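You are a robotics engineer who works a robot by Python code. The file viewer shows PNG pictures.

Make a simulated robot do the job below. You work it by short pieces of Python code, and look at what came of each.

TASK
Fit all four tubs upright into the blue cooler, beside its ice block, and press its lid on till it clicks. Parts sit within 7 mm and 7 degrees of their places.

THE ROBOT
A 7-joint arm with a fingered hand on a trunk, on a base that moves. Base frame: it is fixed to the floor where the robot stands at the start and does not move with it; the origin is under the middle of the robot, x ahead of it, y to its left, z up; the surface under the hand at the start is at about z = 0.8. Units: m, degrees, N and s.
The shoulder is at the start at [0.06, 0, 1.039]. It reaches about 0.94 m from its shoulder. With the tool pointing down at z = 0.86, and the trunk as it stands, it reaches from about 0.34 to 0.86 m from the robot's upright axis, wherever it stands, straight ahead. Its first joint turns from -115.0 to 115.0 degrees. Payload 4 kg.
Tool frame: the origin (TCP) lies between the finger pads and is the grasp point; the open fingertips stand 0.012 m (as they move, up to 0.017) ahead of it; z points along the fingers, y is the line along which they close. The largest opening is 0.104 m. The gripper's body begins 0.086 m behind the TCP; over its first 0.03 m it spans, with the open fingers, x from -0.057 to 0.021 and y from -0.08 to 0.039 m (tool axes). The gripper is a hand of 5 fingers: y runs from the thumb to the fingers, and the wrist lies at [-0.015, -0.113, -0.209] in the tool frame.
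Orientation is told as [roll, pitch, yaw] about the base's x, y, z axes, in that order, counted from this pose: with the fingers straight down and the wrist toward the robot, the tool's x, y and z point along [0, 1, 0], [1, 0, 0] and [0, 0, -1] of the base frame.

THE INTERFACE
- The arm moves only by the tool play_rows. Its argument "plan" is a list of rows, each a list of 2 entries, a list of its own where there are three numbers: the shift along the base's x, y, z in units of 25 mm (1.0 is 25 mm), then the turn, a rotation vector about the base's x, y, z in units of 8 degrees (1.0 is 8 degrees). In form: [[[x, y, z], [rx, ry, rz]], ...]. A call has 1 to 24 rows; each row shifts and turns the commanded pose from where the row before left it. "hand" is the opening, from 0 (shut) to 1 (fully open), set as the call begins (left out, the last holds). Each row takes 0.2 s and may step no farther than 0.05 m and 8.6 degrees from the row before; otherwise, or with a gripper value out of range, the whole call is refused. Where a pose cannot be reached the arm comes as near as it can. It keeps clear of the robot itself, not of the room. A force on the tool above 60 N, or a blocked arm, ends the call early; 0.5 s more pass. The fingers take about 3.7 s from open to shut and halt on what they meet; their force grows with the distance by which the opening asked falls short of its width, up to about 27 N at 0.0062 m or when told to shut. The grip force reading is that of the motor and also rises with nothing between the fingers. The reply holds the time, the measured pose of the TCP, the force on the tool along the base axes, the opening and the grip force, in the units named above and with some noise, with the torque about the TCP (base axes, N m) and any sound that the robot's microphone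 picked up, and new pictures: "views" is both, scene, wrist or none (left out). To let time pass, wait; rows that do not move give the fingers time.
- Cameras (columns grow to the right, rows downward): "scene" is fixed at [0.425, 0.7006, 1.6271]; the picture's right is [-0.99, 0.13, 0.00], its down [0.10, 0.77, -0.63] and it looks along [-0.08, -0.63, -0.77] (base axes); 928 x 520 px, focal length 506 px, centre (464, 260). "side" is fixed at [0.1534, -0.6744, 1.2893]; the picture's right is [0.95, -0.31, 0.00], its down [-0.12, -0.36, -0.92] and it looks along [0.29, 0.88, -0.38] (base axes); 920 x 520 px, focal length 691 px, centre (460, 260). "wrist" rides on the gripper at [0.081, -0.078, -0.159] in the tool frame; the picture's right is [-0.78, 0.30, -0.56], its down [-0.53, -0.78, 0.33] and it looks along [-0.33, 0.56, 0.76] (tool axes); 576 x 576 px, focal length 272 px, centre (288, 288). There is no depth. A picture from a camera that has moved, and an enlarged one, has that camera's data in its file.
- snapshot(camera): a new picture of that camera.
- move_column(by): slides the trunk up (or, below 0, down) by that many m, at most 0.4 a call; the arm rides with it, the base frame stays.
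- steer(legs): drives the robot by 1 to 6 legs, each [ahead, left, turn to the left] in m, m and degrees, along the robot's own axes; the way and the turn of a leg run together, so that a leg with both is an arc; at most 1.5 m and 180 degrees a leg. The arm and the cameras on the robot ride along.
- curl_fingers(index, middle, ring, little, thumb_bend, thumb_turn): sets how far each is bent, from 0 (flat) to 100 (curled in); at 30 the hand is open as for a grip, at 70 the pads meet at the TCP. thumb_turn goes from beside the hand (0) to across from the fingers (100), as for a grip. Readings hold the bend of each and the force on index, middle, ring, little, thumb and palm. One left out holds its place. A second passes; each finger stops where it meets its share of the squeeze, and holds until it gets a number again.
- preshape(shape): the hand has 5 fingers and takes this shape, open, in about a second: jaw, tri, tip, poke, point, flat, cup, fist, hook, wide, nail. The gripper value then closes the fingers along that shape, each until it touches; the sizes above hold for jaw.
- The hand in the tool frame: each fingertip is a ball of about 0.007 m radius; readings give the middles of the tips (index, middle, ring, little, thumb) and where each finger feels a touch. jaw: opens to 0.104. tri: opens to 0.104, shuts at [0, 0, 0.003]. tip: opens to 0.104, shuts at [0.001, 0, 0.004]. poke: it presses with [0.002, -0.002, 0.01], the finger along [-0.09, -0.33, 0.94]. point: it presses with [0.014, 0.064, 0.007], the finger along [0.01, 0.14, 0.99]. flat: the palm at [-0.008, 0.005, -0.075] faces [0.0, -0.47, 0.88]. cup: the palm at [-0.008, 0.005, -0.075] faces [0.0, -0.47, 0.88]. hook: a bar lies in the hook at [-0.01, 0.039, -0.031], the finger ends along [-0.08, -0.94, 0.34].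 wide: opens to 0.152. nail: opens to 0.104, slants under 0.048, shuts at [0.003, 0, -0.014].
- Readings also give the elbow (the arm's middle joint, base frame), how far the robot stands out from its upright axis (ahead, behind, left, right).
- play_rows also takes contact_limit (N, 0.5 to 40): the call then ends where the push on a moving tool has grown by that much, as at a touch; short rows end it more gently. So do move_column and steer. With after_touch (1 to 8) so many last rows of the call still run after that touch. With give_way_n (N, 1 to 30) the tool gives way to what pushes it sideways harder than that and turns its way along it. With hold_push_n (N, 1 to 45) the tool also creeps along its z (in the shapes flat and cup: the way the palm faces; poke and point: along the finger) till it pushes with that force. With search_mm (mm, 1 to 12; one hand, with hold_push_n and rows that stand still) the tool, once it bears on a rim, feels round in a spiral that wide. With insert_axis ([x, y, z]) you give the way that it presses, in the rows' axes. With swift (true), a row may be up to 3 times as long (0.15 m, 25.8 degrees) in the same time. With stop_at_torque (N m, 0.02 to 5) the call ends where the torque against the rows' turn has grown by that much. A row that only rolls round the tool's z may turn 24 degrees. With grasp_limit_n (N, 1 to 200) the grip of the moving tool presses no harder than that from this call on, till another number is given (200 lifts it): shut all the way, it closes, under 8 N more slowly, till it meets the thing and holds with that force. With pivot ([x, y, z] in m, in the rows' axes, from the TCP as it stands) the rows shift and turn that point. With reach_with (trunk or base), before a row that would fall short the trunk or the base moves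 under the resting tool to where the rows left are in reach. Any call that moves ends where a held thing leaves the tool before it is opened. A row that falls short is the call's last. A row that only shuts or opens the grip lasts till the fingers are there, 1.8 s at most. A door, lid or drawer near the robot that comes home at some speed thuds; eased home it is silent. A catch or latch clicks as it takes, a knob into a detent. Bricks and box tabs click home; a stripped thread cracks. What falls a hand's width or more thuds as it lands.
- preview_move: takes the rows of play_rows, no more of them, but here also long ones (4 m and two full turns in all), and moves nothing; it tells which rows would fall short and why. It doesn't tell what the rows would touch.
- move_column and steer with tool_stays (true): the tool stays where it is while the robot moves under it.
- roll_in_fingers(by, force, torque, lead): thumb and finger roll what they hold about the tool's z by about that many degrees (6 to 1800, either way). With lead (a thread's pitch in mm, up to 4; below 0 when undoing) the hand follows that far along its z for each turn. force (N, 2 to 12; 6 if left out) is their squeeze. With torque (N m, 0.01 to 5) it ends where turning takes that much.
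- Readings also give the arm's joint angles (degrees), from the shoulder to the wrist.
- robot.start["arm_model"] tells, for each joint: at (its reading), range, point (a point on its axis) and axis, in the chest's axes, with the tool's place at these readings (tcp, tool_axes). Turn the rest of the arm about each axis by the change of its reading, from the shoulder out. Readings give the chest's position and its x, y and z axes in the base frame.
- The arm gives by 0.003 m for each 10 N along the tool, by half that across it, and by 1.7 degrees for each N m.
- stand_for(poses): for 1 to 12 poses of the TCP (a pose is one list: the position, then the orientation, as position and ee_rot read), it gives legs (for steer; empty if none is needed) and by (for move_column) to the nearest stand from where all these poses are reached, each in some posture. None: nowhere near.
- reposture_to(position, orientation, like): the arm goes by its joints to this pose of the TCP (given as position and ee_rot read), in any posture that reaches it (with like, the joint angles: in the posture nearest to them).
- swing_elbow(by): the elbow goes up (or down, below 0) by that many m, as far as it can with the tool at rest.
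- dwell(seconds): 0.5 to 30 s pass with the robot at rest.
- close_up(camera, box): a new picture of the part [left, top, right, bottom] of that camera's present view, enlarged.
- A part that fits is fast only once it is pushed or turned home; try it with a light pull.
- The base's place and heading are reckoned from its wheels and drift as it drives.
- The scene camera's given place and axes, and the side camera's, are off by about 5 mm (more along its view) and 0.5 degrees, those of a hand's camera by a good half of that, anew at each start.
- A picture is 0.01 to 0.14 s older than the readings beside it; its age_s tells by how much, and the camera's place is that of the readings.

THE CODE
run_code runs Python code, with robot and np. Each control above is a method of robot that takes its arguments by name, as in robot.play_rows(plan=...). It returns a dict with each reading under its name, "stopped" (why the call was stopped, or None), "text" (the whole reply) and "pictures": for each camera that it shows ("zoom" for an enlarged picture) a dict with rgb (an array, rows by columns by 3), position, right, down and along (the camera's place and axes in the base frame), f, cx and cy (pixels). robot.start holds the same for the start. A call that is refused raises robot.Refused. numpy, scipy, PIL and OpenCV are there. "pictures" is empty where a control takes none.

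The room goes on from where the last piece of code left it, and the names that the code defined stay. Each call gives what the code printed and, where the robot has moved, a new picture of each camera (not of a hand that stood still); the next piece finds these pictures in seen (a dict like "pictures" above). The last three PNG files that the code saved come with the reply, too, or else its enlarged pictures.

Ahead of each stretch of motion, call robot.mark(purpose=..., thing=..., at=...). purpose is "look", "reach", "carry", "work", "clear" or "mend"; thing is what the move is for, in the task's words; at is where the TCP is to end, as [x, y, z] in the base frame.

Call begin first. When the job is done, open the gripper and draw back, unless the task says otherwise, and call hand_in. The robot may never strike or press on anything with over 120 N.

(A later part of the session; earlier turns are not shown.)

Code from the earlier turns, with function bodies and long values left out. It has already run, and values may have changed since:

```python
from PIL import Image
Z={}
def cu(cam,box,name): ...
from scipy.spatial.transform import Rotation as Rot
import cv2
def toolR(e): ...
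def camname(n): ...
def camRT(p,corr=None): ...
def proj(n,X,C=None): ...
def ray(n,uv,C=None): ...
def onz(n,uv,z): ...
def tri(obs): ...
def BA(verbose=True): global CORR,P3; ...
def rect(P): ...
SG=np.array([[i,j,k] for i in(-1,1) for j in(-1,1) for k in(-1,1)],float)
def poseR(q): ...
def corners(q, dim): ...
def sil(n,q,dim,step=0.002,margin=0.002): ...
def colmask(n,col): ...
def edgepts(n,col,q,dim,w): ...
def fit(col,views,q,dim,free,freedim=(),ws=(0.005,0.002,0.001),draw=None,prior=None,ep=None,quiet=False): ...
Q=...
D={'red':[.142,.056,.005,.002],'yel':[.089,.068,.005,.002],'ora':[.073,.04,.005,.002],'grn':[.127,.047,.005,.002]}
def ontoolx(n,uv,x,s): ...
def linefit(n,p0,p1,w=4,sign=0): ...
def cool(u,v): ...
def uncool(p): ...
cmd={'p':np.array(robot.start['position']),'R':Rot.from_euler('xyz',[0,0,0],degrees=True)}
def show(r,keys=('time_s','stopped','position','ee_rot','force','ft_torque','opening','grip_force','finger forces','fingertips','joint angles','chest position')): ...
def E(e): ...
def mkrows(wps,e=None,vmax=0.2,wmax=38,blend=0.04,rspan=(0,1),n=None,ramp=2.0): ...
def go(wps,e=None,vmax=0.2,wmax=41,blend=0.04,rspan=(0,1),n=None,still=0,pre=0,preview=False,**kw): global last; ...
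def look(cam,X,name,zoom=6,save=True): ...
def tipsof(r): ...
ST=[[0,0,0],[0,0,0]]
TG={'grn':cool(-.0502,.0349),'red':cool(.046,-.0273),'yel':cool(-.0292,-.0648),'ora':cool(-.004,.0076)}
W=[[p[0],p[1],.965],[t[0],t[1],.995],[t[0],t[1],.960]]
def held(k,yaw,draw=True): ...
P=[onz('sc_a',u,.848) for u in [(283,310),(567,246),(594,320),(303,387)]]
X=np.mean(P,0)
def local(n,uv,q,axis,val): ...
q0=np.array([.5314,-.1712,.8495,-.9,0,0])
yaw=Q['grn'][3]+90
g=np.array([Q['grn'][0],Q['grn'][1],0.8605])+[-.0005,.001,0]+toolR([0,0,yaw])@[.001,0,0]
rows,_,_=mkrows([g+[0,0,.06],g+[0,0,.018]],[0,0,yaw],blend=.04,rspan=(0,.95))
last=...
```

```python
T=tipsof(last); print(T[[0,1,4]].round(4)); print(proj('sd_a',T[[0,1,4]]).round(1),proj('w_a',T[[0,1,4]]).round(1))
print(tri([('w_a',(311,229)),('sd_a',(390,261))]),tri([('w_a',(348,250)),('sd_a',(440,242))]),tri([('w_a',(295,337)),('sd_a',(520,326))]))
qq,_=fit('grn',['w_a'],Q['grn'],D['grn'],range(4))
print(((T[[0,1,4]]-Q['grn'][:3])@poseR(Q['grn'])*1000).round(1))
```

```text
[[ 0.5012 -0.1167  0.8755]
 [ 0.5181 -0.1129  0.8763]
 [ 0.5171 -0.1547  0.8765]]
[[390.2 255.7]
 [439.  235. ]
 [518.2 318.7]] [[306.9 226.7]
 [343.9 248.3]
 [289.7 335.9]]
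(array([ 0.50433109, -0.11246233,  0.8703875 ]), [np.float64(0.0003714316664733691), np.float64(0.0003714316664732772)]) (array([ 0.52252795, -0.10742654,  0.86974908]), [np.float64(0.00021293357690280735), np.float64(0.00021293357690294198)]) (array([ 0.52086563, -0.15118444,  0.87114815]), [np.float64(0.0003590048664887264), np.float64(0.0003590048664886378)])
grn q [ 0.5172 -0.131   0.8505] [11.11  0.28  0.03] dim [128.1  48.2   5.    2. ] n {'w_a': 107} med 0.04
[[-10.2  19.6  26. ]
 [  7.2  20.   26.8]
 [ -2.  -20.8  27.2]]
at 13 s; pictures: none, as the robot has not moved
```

```python
go([cmd['p']+[.0025,.0025,-.0185]],vmax=.05,hand=0.2)
last=robot.play_rows(plan=[ST],hand=0.0,grasp_limit_n=16);show(last)
def inhand(k,q,draw=None):
    look('wrist',np.array(last['position'])-[0,0,.012],'w_a',2,False)
    q,_=fit(k,['w_a'],q,D[k],range(6),ws=(.006,.003,.0015,.001),quiet=True,draw=draw)
    Rm,c=camRT(Z['w_a']); Rc=np.array([[-0.7757,0.2965,-0.5571],[-0.5354,-0.7764,0.3324],[-0.334,0.5562,0.7609]]);U,_,V_=np.linalg.svd(Rc);Rc=U@V_
    M=Rc.T@Rm; p=M@(q[:3]-c)+[.081,-.078,-.159]; A=M@poseR(q)
    print('in hand mm',(p*1000).round(2),'long axis',np.degrees(A[:,0]).round(2),'up',np.degrees(A[:2,2]).round(2)); return q
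q=inhand('grn',Q['grn'])
if min(np.array(last['finger forces'])[[0,1,4]])>3:
    go([cmd['p']+[0,0,.010]],vmax=.03,still=2); print(last.get('mean force'))
    q=inhand('grn',q+[0,0,.01,0,0,0])
    look('side',g+[0,0,.0],'sd_a',4);look('scene',g+[0,0,.01],'sc_a')
    fit('grn',['sc_a','sd_a'],Q['grn']+[0,0,.01,0,0,0],D['grn'],range(6));
    q=inhand('grn',q,'heldw.png')
```

```text
2 rows; cmd [ 0.516  -0.1305  0.86  ] [  0.     0.   101.22]
{'time_s': 13.6, 'stopped': None, 'position': [0.5158, -0.1309, 0.8601], 'ee_rot': [0.1, 0.0, 101.2], 'force': [-0.1, 0.3, 0.4], 'ft_torque': [0.0, 0.02, -0.02], 'opening': 0.0228, 'grip_force': 13.5, 'finger forces': [0.6, 0.0, 0.1, 0.0, 0.1, 0.0], 'fingertips': [[0.0089, 0.0165, 0.0028], [-0.0096, 0.0176, 0.003], [-0.0249, -0.0065, -0.056], [-0.036, -0.008, -0.0625], [-0.0006, -0.016, 0.0014]], 'joint angles': [34.0, 48.7, 12.8, 77.1, 20.6, 78.1, -133.3], 'chest position': [0.0012, -0.0007, 1.0402]}
  >> touch: [[0.0081, 0.016, 0.0105], -, -, -, -]
{'time_s': 14.5, 'stopped': None, 'position': [0.5157, -0.1309, 0.8599], 'ee_rot': [0.0, -0.1, 101.1], 'force': [0.4, 0.5, 0.8], 'ft_torque': [-0.01, -0.02, -0.02], 'opening': 0.0142, 'grip_force': 16.1, 'finger forces': [7.0, 4.5, 0.1, 0.1, 10.6, 0.0], 'fingertips': [[0.008, 0.0121, 0.0028], [-0.0086, 0.0117, 0.003], [-0.025, -0.0061, -0.0628], [-0.036, -0.0074, -0.0687], [-0.0003, -0.0097, 0.0015]], 'joint angles': [34.0, 48.7, 12.8, 77.2, 20.6, 78.1, -133.3], 'chest position': [0.0014, -0.0007, 1.0402]}
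  >> touch: [[0.0083, 0.0087, 0.0038], [-0.0089, 0.0061, 0.0014], -, -, [0.0001, -0.0051, 0.0009]]
in hand mm [-0.77  2.19  9.65] long axis [-57.29   0.53   0.82] up [-0.81  1.42]
4 rows; cmd [ 0.516  -0.1305  0.87  ] [  0.     0.   101.22]
{'time_s': 15.6, 'stopped': None, 'position': [0.5149, -0.1324, 0.8712], 'ee_rot': [0.0, 0.0, 101.1], 'force': [-0.4, -0.3, -1.7], 'ft_torque': [0.0, -0.01, -0.01], 'opening': 0.0124, 'grip_force': 16.5, 'finger forces': [6.3, 5.3, 0.1, 0.0, 11.6, 0.0], 'fingertips': [[0.0084, 0.0111, 0.0022], [-0.0079, 0.0122, 0.0029], [-0.0251, -0.0053, -0.0654], [-0.0373, -0.0057, -0.07], [-0.0005, -0.0095, 0.0018]], 'joint angles': [34.2, 47.7, 12.9, 77.2, 20.6, 79.0, -132.8], 'chest position': [0.0016, -0.0008, 1.0401]}
  >> touch: [[0.0091, 0.007, 0.0029], [-0.0099, 0.0071, 0.0028], -, -, [0.0015, -0.0046, 0.0019]]
[-0.21, -0.17, -1.94]
in hand mm [-0.54  1.82 10.65] long axis [-57.27   1.41   0.71] up [-0.63  3.15]
grn q [ 0.5141 -0.133   0.8582] [12.45 -1.67 -0.25] dim [128.1  48.2   5.    2. ] n {'sc_a': 119, 'sd_a': 141} med 0.07
in hand mm [-0.52  1.78 10.55] long axis [-57.27   1.48   0.91] up [-0.83  3.35]
at 16 s; pictures: scene, wrist, side, sd_a.png, sc_a.png, heldw.png
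```

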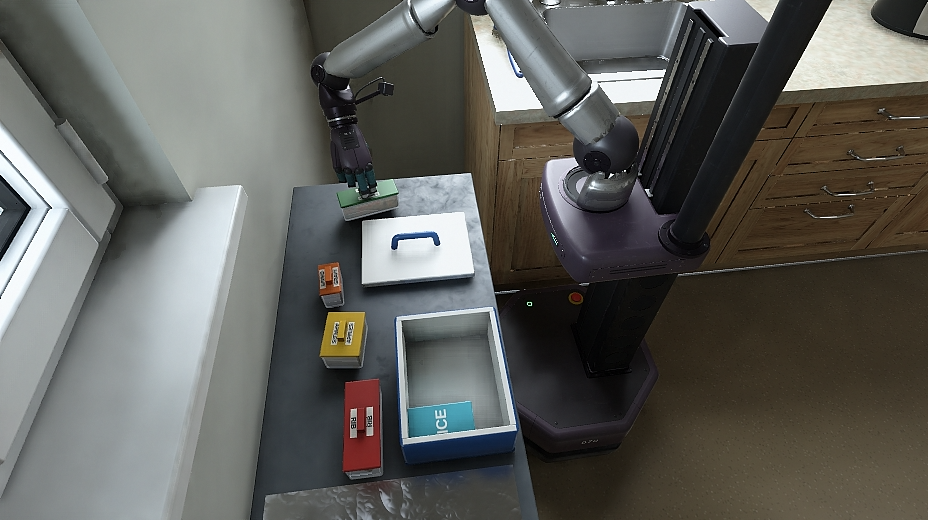

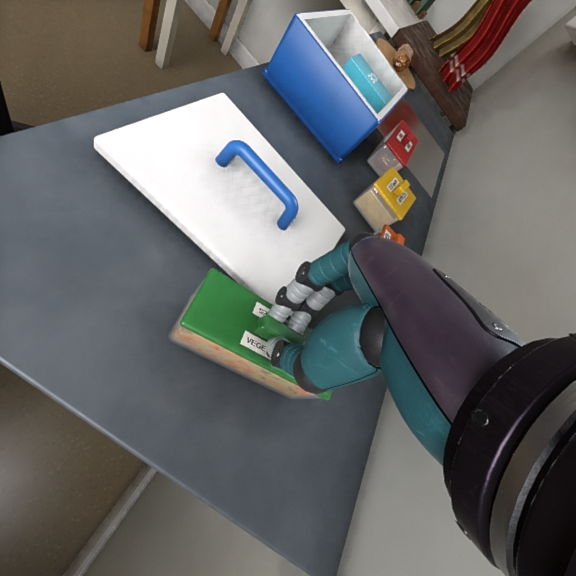

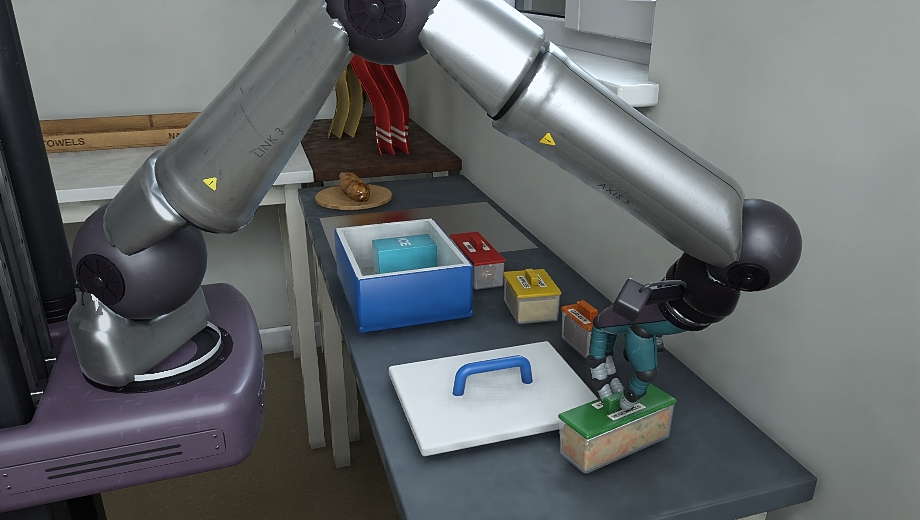

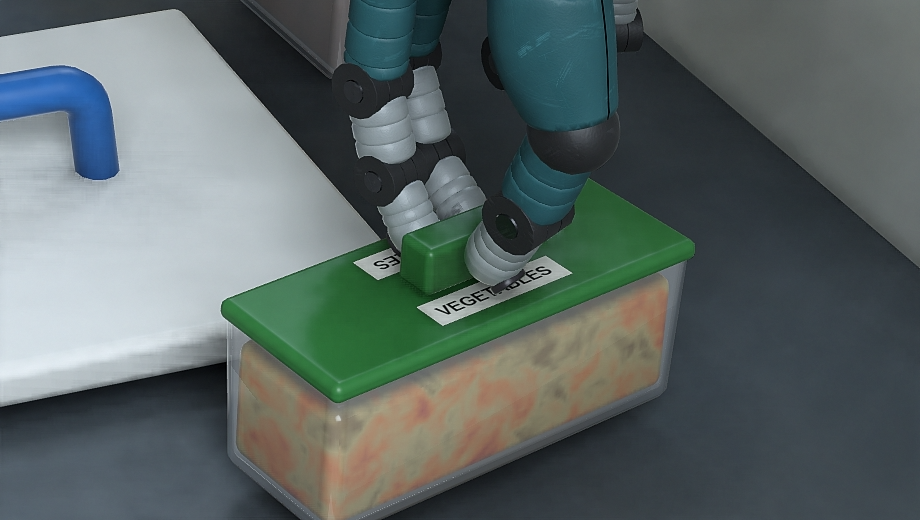

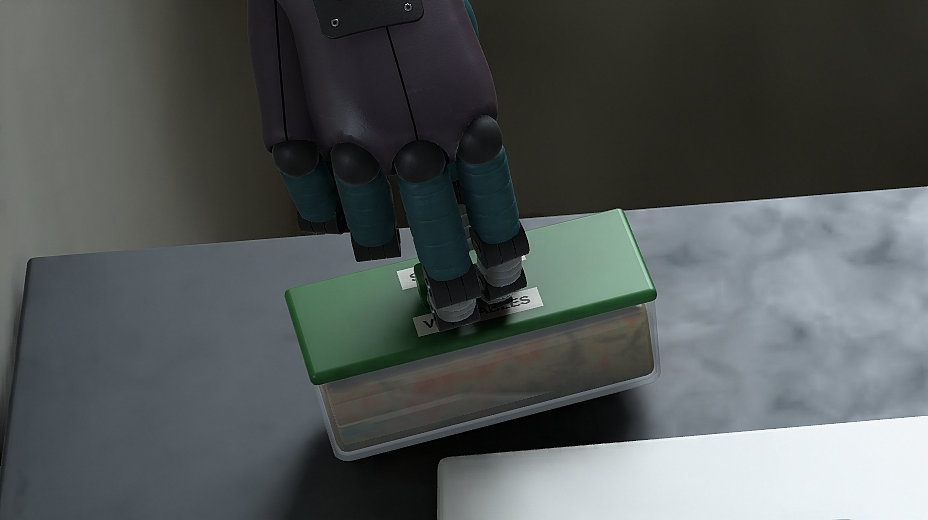

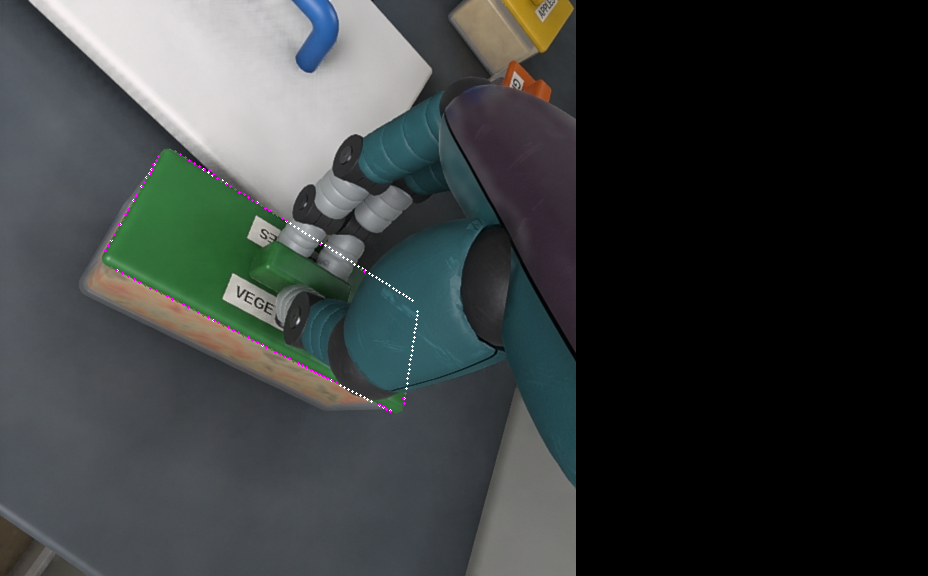

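```python
last=robot.dwell(seconds=1.5);show(last)
q=inhand('grn',q)
look('side',g+[0,0,.0],'sd_a',4,False);look('scene',g+[0,0,.01],'sc_a',6,False)
qv,_=fit('grn',['sc_a','sd_a'],Q['grn']+[0,0,.009,1,0,0],D['grn'],range(6));
Image.fromarray(Z['sd_a']['rgb']).save('sd_a.png')
```

```text
{'time_s': 17.1, 'stopped': None, 'position': [0.5149, -0.1324, 0.8712], 'ee_rot': [0.0, 0.0, 101.1], 'force': [0.0, -0.1, -2.1], 'ft_torque': [0.02, 0.04, 0.01], 'opening': 0.0123, 'grip_force': 15.8, 'finger forces': [6.8, 5.3, 0.1, 0.1, 12.3, 0.0], 'fingertips': [[0.0084, 0.0111, 0.0022], [-0.0079, 0.0122, 0.0029], [-0.0251, -0.0053, -0.0654], [-0.0373, -0.0057, -0.07], [-0.0005, -0.0095, 0.0018]], 'joint angles': [34.2, 47.7, 12.9, 77.1, 20.6, 79.0, -132.8], 'chest position': [0.0016, -0.0008, 1.0401]}
  >> touch: [[0.0088, 0.0061, 0.004], [-0.0091, 0.0077, 0.0031], -, -, [0.0015, -0.005, 0.0019]]
in hand mm [-0.65  1.84 11.06] long axis [-57.27   1.41   0.71] up [-0.65  2.66]
grn q [ 0.5142 -0.1331  0.8583] [12.45 -1.52 -0.22] dim [128.1  48.2   5.    2. ] n {'sc_a': 119, 'sd_a': 142} med 0.07
at 17 s; pictures: scene, wrist, side, sd_a.png
```

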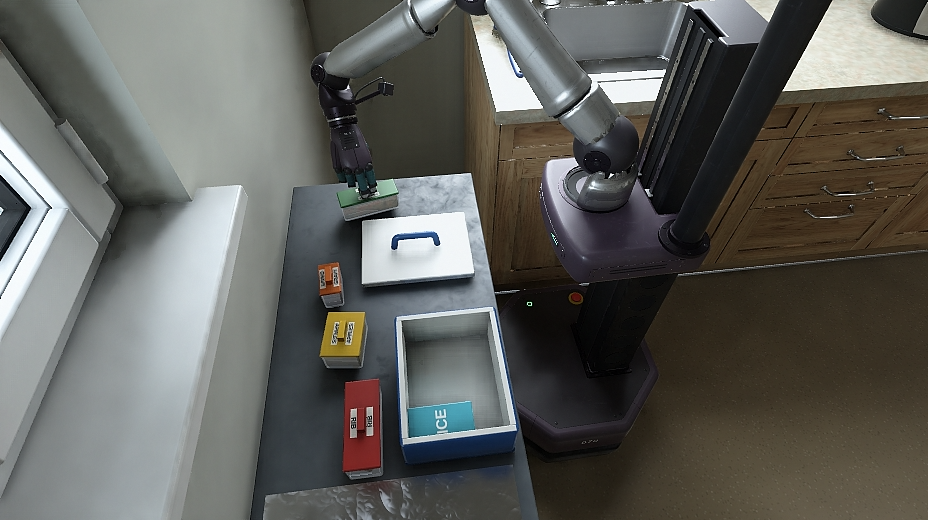

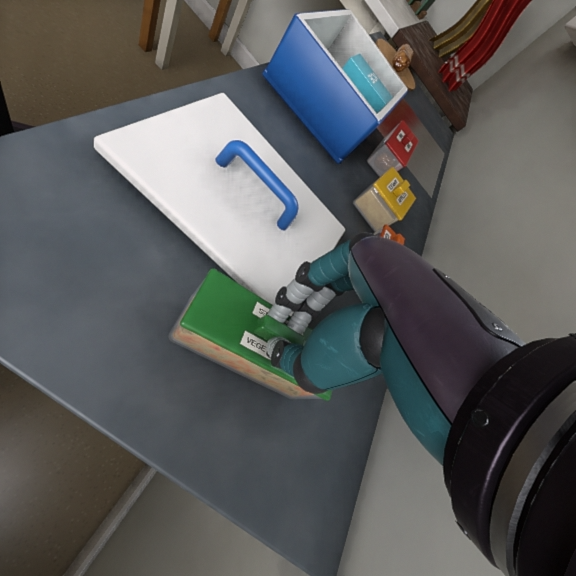

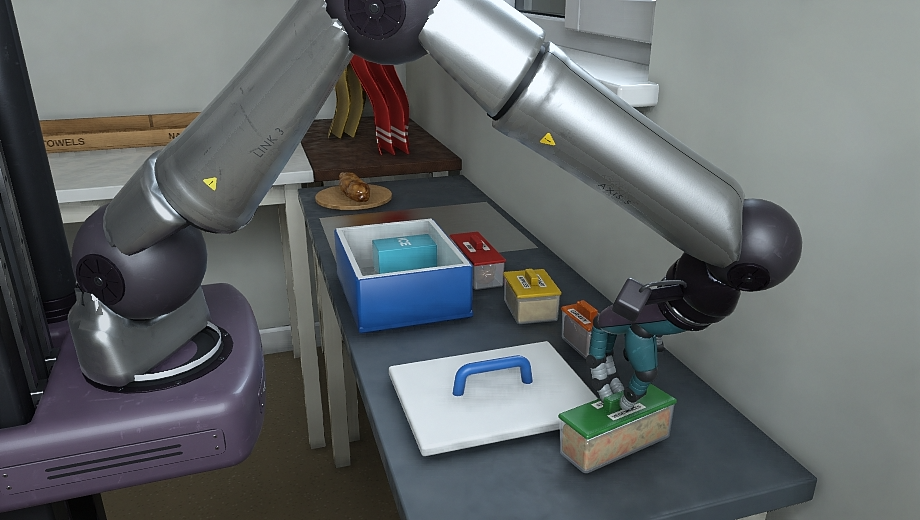

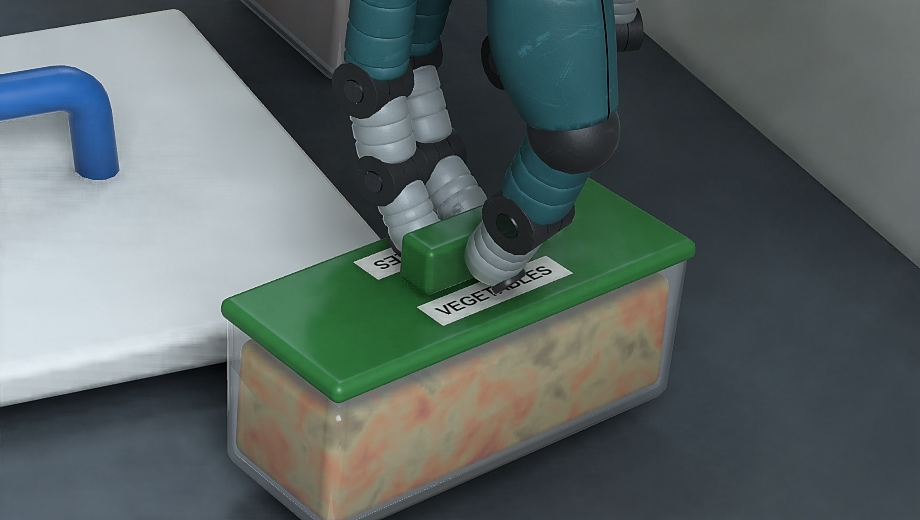

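```python
t=TG['grn']
robot.mark(purpose='carry',thing='green tub',at=[t[0],t[1],0.877])
p=cmd['p'].copy()
W=[[p[0],p[1],.96],[t[0]-.001,t[1],.985],[t[0]-.001,t[1],.958]]
def safego(W,e,**k):
    kk={a:b for a,b in k.items() if a in('vmax','wmax','blend','rspan','n')}
    kk.setdefault('wmax',41)
    rows,_,_=mkrows(W,e,**kk); tx=robot.preview_move(plan=rows)['text']
    assert 'every row is in reach' in tx,tx
    r=go(W,e,**k); assert not r['stopped'],r['stopped']; return r
safego(W,[0,0,-2.2],rspan=(.05,.93),blend=.065,n=24)
q=held('grn',89.1)
```

```text
24 rows; cmd [0.3358 0.3619 0.958 ] [ 0.   0.  -2.2]
{'time_s': 23.2, 'stopped': None, 'position': [0.334, 0.3597, 0.9586], 'ee_rot': [-0.1, -0.1, -2.0], 'force': [0.7, -0.4, -2.6], 'ft_torque': [0.01, -0.02, 0.04], 'opening': 0.0127, 'grip_force': 16.0, 'finger forces': [7.5, 4.8, 0.0, 0.0, 12.3, 0.0], 'fingertips': [[0.0088, 0.0104, 0.0026], [-0.0094, 0.0111, 0.0033], [-0.025, -0.0043, -0.0652], [-0.0379, -0.0058, -0.0713], [0.0013, -0.0107, 0.002]], 'joint angles': [-21.1, 24.7, 53.8, 109.6, -66.0, 63.2, 109.2], 'chest position': [0.0008, 0.0025, 1.0401]}
  >> touch: [[0.0082, 0.0074, 0.003], [-0.0092, 0.0057, 0.0024], -, -, [0.0011, -0.0061, 0.0019]]
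grn q [0.3347 0.3592 0.9467] [86.58  0.17  1.77] dim [128.1  48.2   5.    2. ] n {'sc_a': 87, 'sd_a': 126} med 0.1
uv mm [-52.3  32.2] target [-50.2  34.9]
grn q [0.3368 0.3571 0.946 ] [86.43 -1.02  0.09] dim [128.1  48.2   5.    2. ] n {'w_a': 111} med 0.04
at 23 s; pictures: scene, wrist, side, held.png, heldw.png
```

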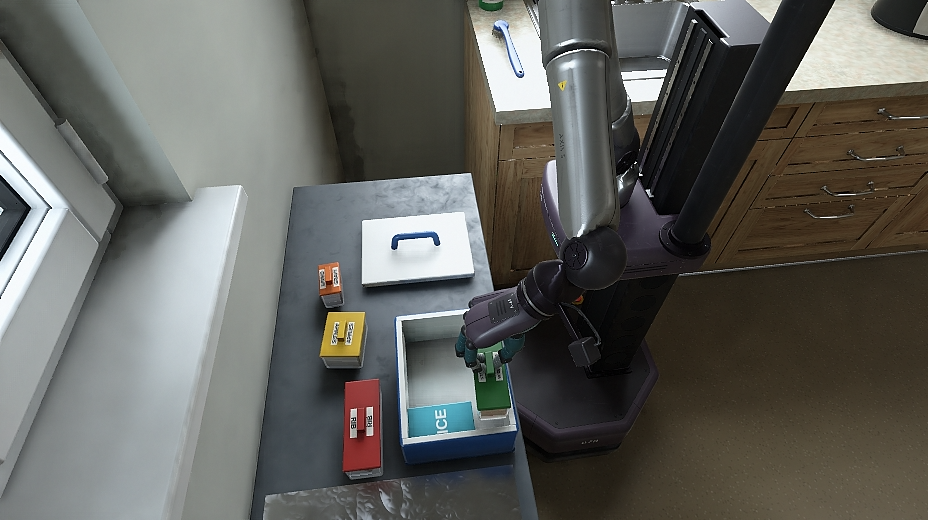

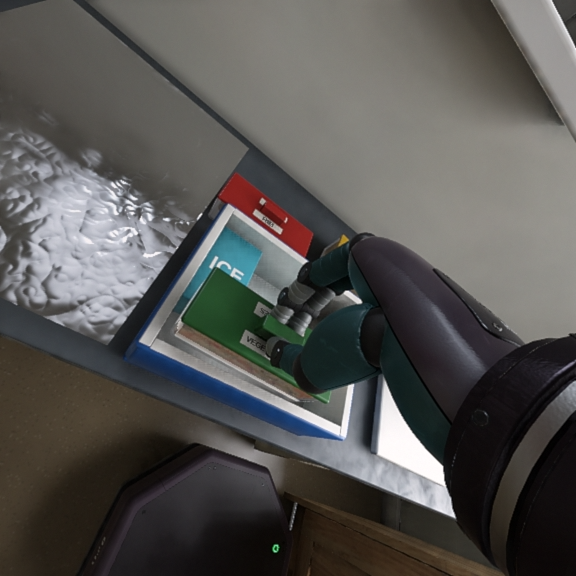

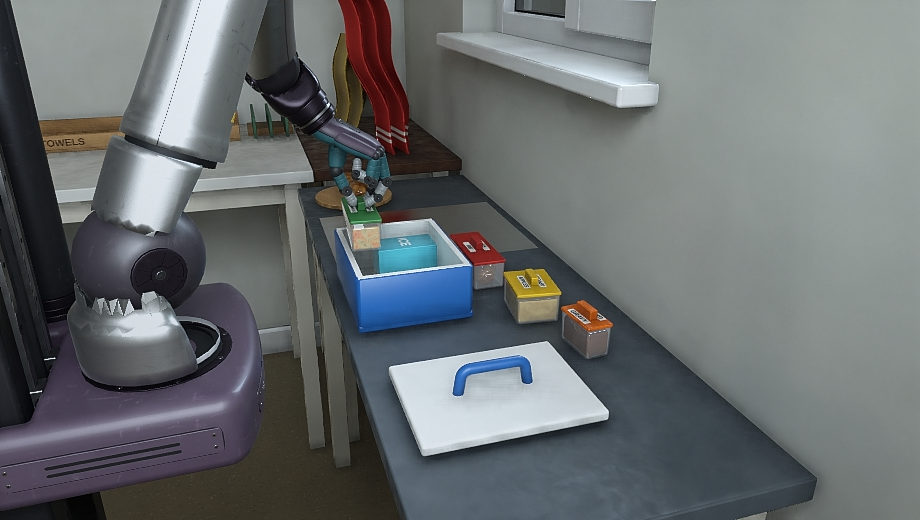

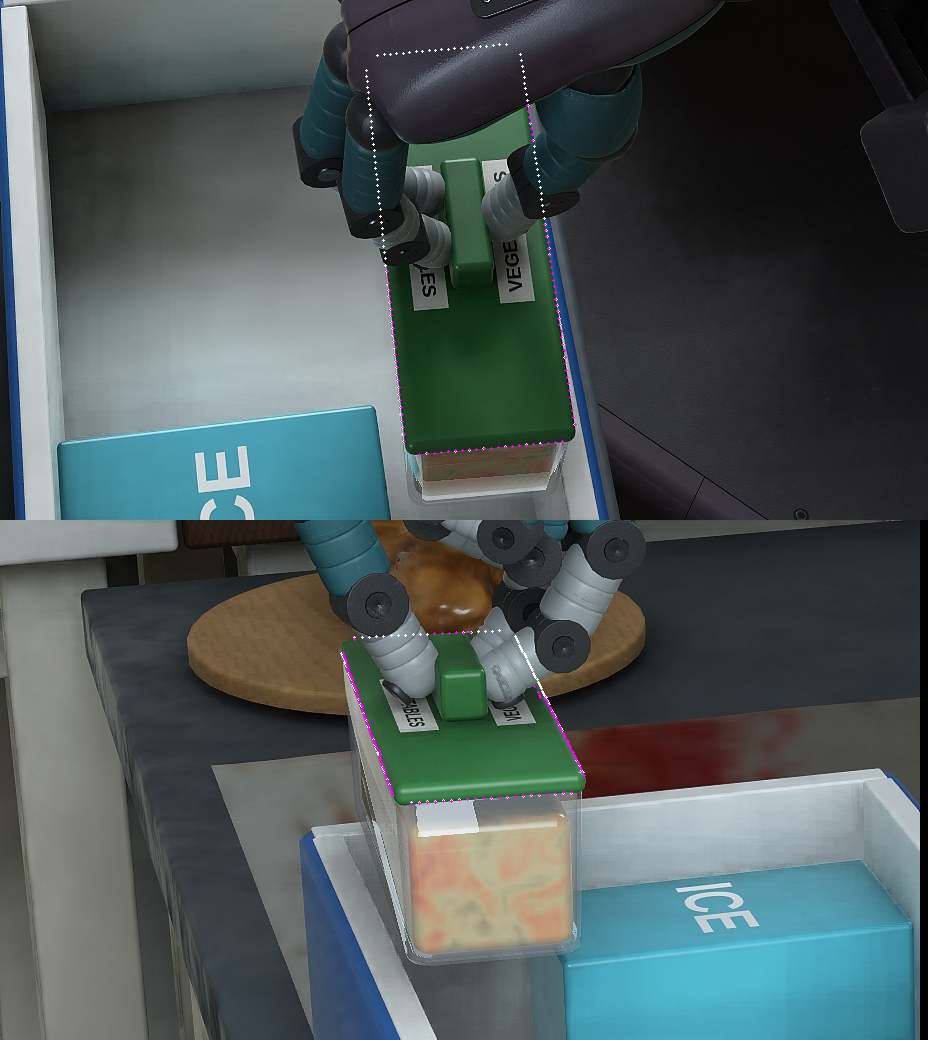

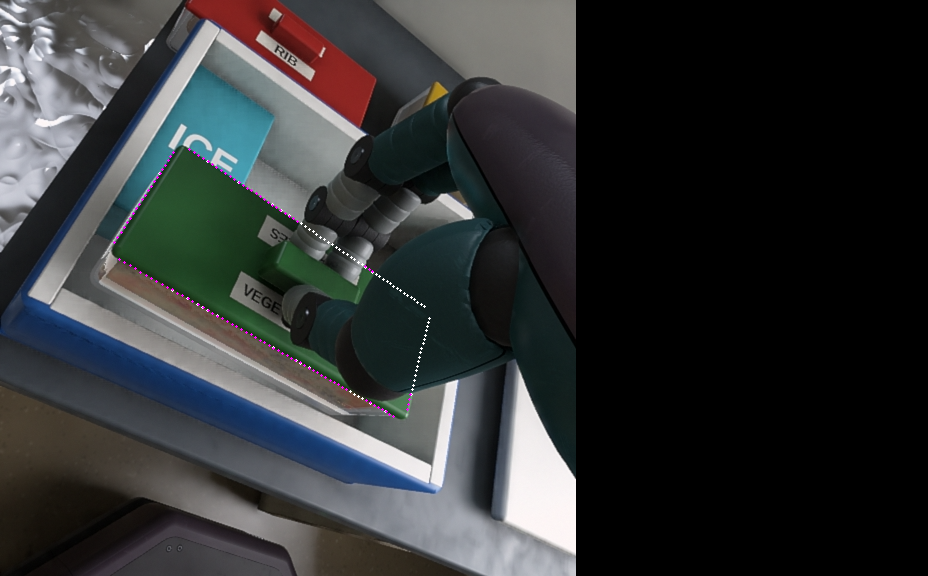

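```python
def drawbody(n,q,k,name,ins=.001,s=2):
    im=Z[n]['rgb'].copy();L,Wd=D[k][:2]
    C=(SG*[L/2-ins,Wd/2-ins,.02475]+[0,0,-.02475])@poseR(q).T+q[:3]; uv=proj(n,C)
    im=cv2.resize(im,None,fx=s,fy=s,interpolation=cv2.INTER_CUBIC)
    for i in range(8):
        for j in range(i):
            if np.abs(SG[i]-SG[j]).sum()==2: cv2.line(im,tuple(int(v*s) for v in uv[i]),tuple(int(v*s) for v in uv[j]),(255,0,255),1)
    l,t_=np.maximum((uv.min(0)-60)*s,0).astype(int);r_,b_=((uv.max(0)+60)*s).astype(int)
    Image.fromarray(im[t_:b_,l:r_]).save(name)
drawbody('sd_a',q,'grn','b1.png');drawbody('sc_a',q,'grn','b2.png')
for nm,uv,x in [('tIP',(378,603-520),-.009),('mDIP',(562,646-520),-.017),('mPIP',(617,548-520),-.018),('thumb back',(355,625-520),0),('thumb back',(375,665-520),0)]:
    print(nm,local('sd_a',uv,q,0,x))
for nm,uv,x in [('tIP',(553,204),.009),('iDIP',(404,252),.016),('iPIP',(375,223),.018)]:
    print(nm,local('sc_a',uv,q,0,x))
for k in ['c_pp','c_mp','c_mm','iI1','iI2','rA1','rA4']: print(k,proj('w_a',P3[k]).round(1))
```

```text
tIP [-9.  20.9 30.9]
mDIP [-17.  -25.2  19.5]
mPIP [-18.  -39.7  45.4]
thumb back [ 0.  26.  22.6]
thumb back [ 0.  21.2 11.5]
tIP [ 9.  23.5 31.8]
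iDIP [ 16.  -19.5  24.3]
iPIP [ 18.  -27.6  47.1]
c_pp [210.   37.9]
c_mp [ 55.3 288.7]
c_mm [427.3 467.9]
iI1 [169.1 150.7]
iI2 [181.8 128. ]
rA1 [251.9  40. ]
rA4 [307.   81.2]
at 23 s; pictures: b1.png, b2.png
```

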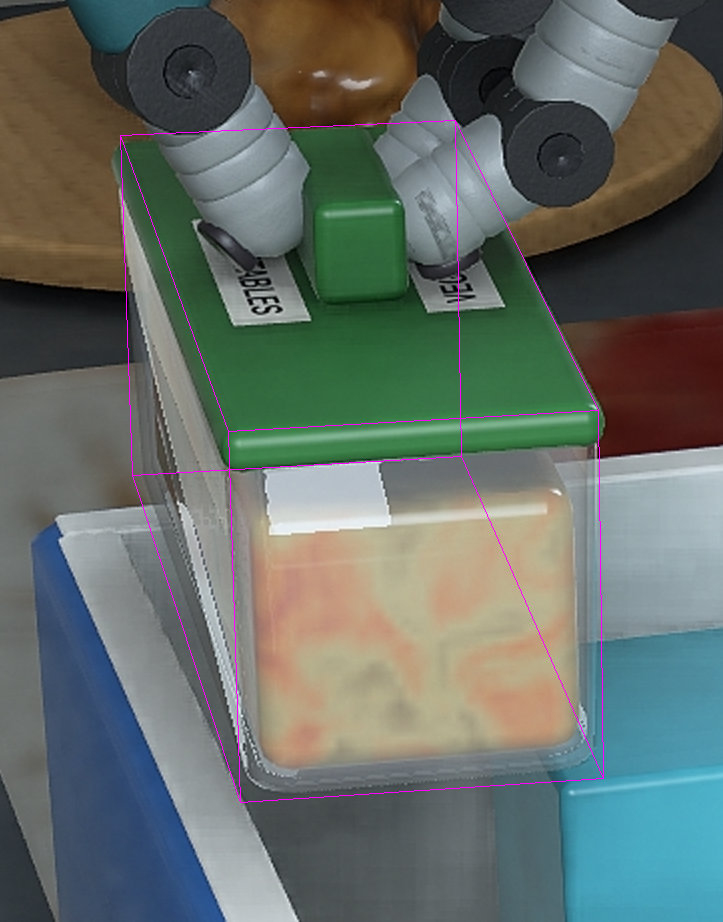

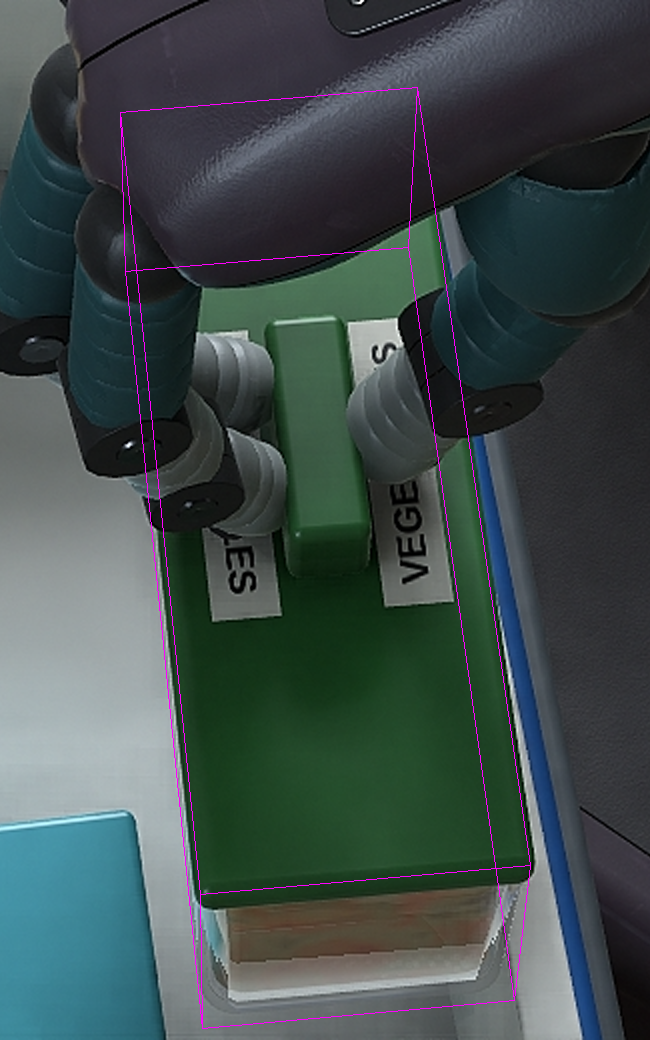

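```python
def turn(rx=0,ry=0,rz=0): return Rot.from_rotvec(np.radians([rx,ry,rz]))*cmd['R']
p=cmd['p']+[.0036,.0016,0]
go([p+[0,0,-.004],p+[0,0,-.027]],turn(0,-.6,2.6),vmax=.025,blend=.003,rspan=(0,.25),contact_limit=4)
q=held('grn',89.1)
```

```text
8 rows; cmd [0.3394 0.3635 0.931 ] [ 0.01 -0.6   0.4 ]
{'time_s': 25.2, 'stopped': None, 'position': [0.3404, 0.3613, 0.933], 'ee_rot': [0.1, -0.5, 0.5], 'force': [-0.3, 0.4, -1.7], 'ft_torque': [-0.01, 0.04, -0.01], 'opening': 0.0118, 'grip_force': 16.1, 'finger forces': [6.6, 5.2, 0.0, 0.0, 11.8, 0.1], 'fingertips': [[0.0088, 0.0104, 0.0026], [-0.0094, 0.0111, 0.0033], [-0.025, -0.0043, -0.0652], [-0.0379, -0.0058, -0.0713], [-0.0002, -0.0114, 0.0022]], 'joint angles': [-22.7, 27.6, 51.2, 111.6, -71.4, 59.9, 112.3], 'chest position': [0.0009, 0.0026, 1.0401]}
  >> touch: [[0.009, 0.0066, 0.0026], [-0.0086, 0.0069, 0.0034], -, -, [-0.0004, -0.0065, 0.0013]]
grn q [0.3397 0.3612 0.9197] [91.48  0.28 -0.2 ] dim [128.1  48.2   5.    2. ] n {'sc_a': 86, 'sd_a': 129} med 0.11
uv mm [-47.3  34.2] target [-50.2  34.9]
grn q [0.3406 0.3601 0.9201] [91.42 -0.26 -0.97] dim [128.1  48.2   5.    2. ] n {'w_a': 108} med 0.05
at 25 s; pictures: scene, wrist, side, held.png, heldw.png
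```

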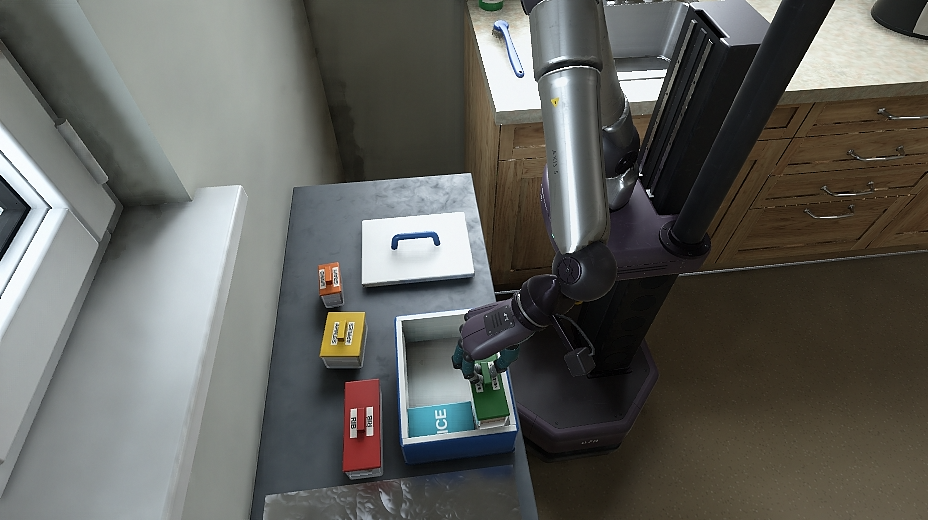

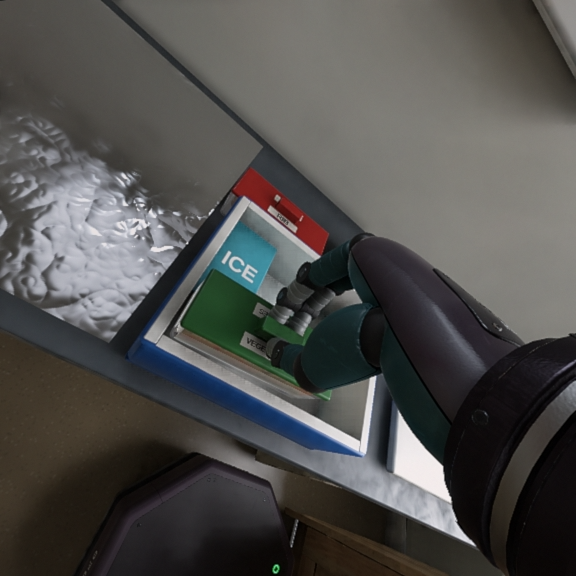

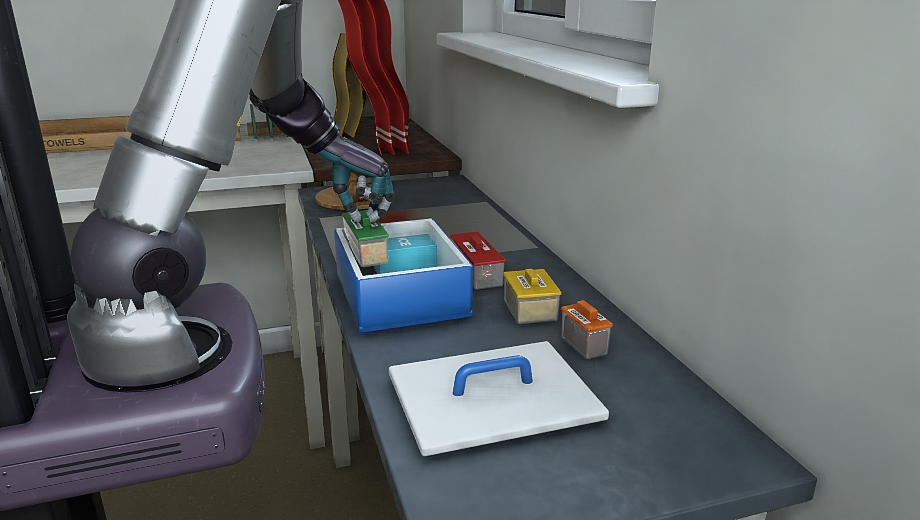

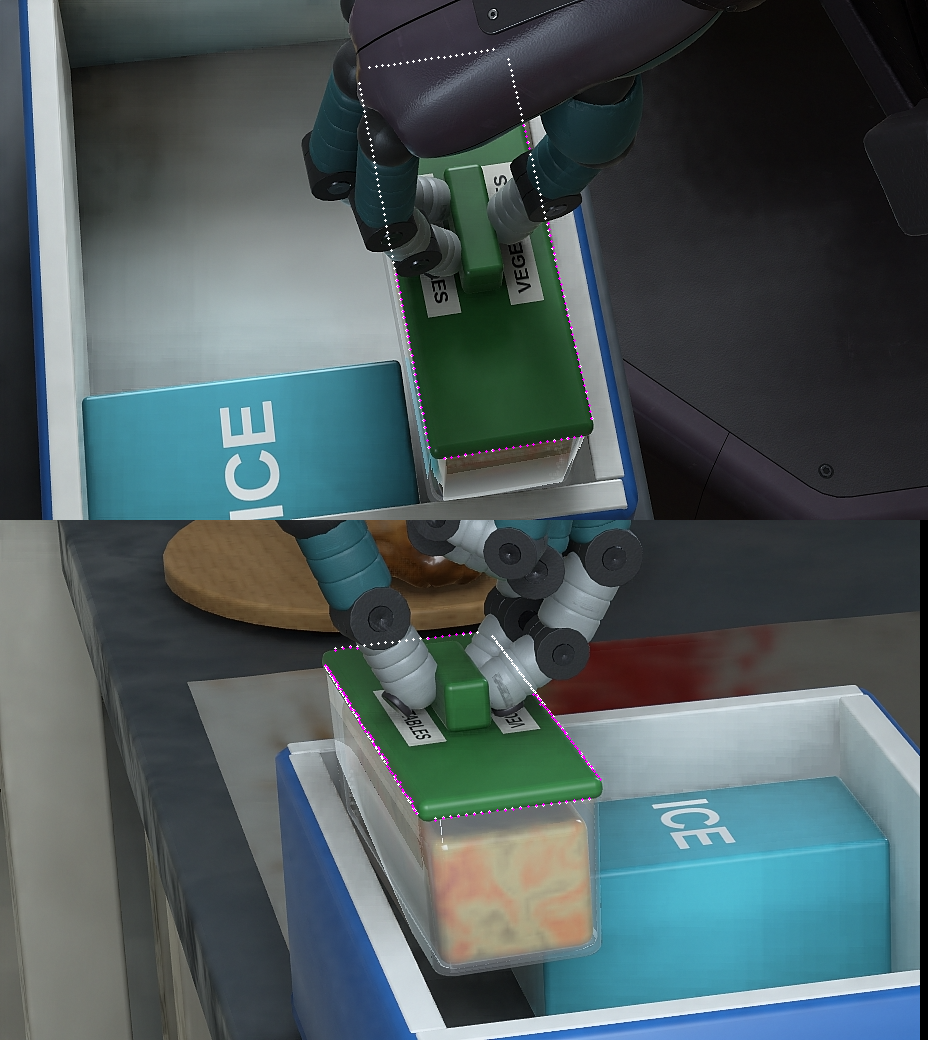

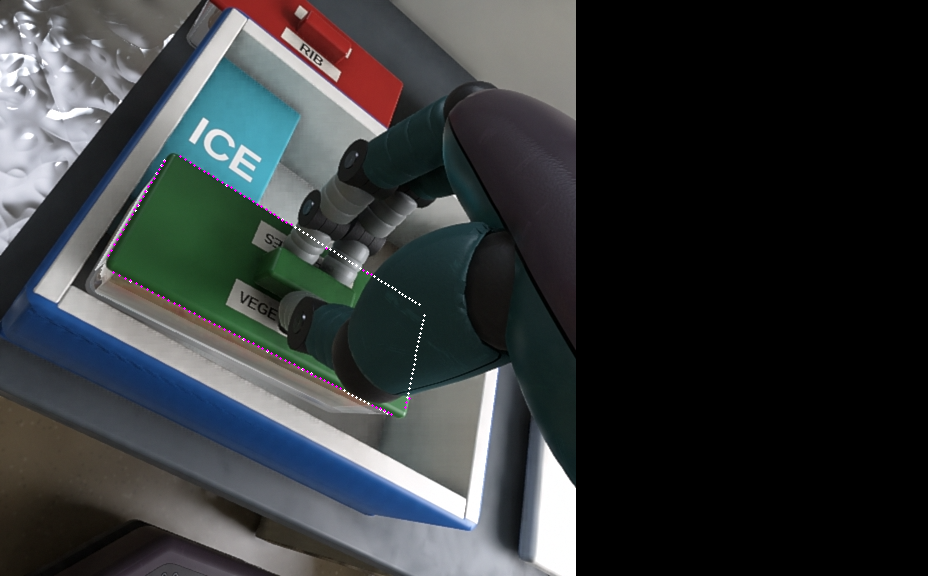

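```python
p=np.array([.3363,cmd['p'][1]+.0003,cmd['p'][2]])
go([p+[0,0,-.003],[p[0],p[1],.8735]],[0,0,-.7],vmax=.025,blend=.002,rspan=(0,.1),contact_limit=3.5)
q=held('grn',89.1)
```

```text
14 rows; cmd [0.3363 0.3638 0.8735] [ 0.   0.  -0.7]
{'time_s': 28.6, 'stopped': "stopped in row 14: the force on the tool changed by as much as was asked; the commanded pose now lies on the row's line, as far along as the tool got", 'position': [0.3366, 0.3623, 0.8797], 'ee_rot': [0.1, 0.3, -0.5], 'force': [2.0, 0.3, -1.3], 'ft_torque': [-0.01, 0.01, -0.03], 'opening': 0.0117, 'grip_force': 15.4, 'finger forces': [7.7, 5.6, 0.0, 0.0, 14.6, 0.0], 'fingertips': [[0.0088, 0.0104, 0.0026], [-0.0094, 0.0111, 0.0033], [-0.025, -0.0043, -0.0652], [-0.0379, -0.0058, -0.0713], [0.0009, -0.0115, 0.0019]], 'joint angles': [-26.8, 34.8, 47.1, 113.1, -79.0, 59.0, 121.7], 'chest position': [0.0011, 0.0026, 1.0406]}
  >> touch: [[0.0075, 0.0069, 0.0029], [-0.0092, 0.007, 0.0032], -, -, [0.0015, -0.0069, 0.0017]]
grn q [0.3363 0.3553 0.869 ] [87.99 -0.26  0.21] dim [128.1  48.2   5.    2. ] n {'sc_a': 72, 'sd_a': 59} med 0.25
uv mm [-50.6  28.3] target [-50.2  34.9]
Traceback (most recent call last):
  File "code28", line 4, in <module>
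    q=held('grn',89.1)
  File "code19", line 9, in held
    fit(k,['w_a'],q,D[k],range(6),draw='heldw.png' if draw else None)
    ~~~^^^^^^^^^^^^^^^^^^^^^^^^^^^^^^^^^^^^^^^^^^^^^^^^^^^^^^^^^^^^^^
  File "code12", line 56, in fit
    o=least_squares(res,np.r_[q[free],dim[freedim]],loss='cauchy',f_scale=max(0.2,w*200),x_scale=sc)
  File "code12", line 54, in res
    return np.concatenate(r)
           ~~~~~~~~~~~~~~^^^
ValueError: need at least one array to concatenate
at 29 s; pictures: scene, wrist, side, held.png
```

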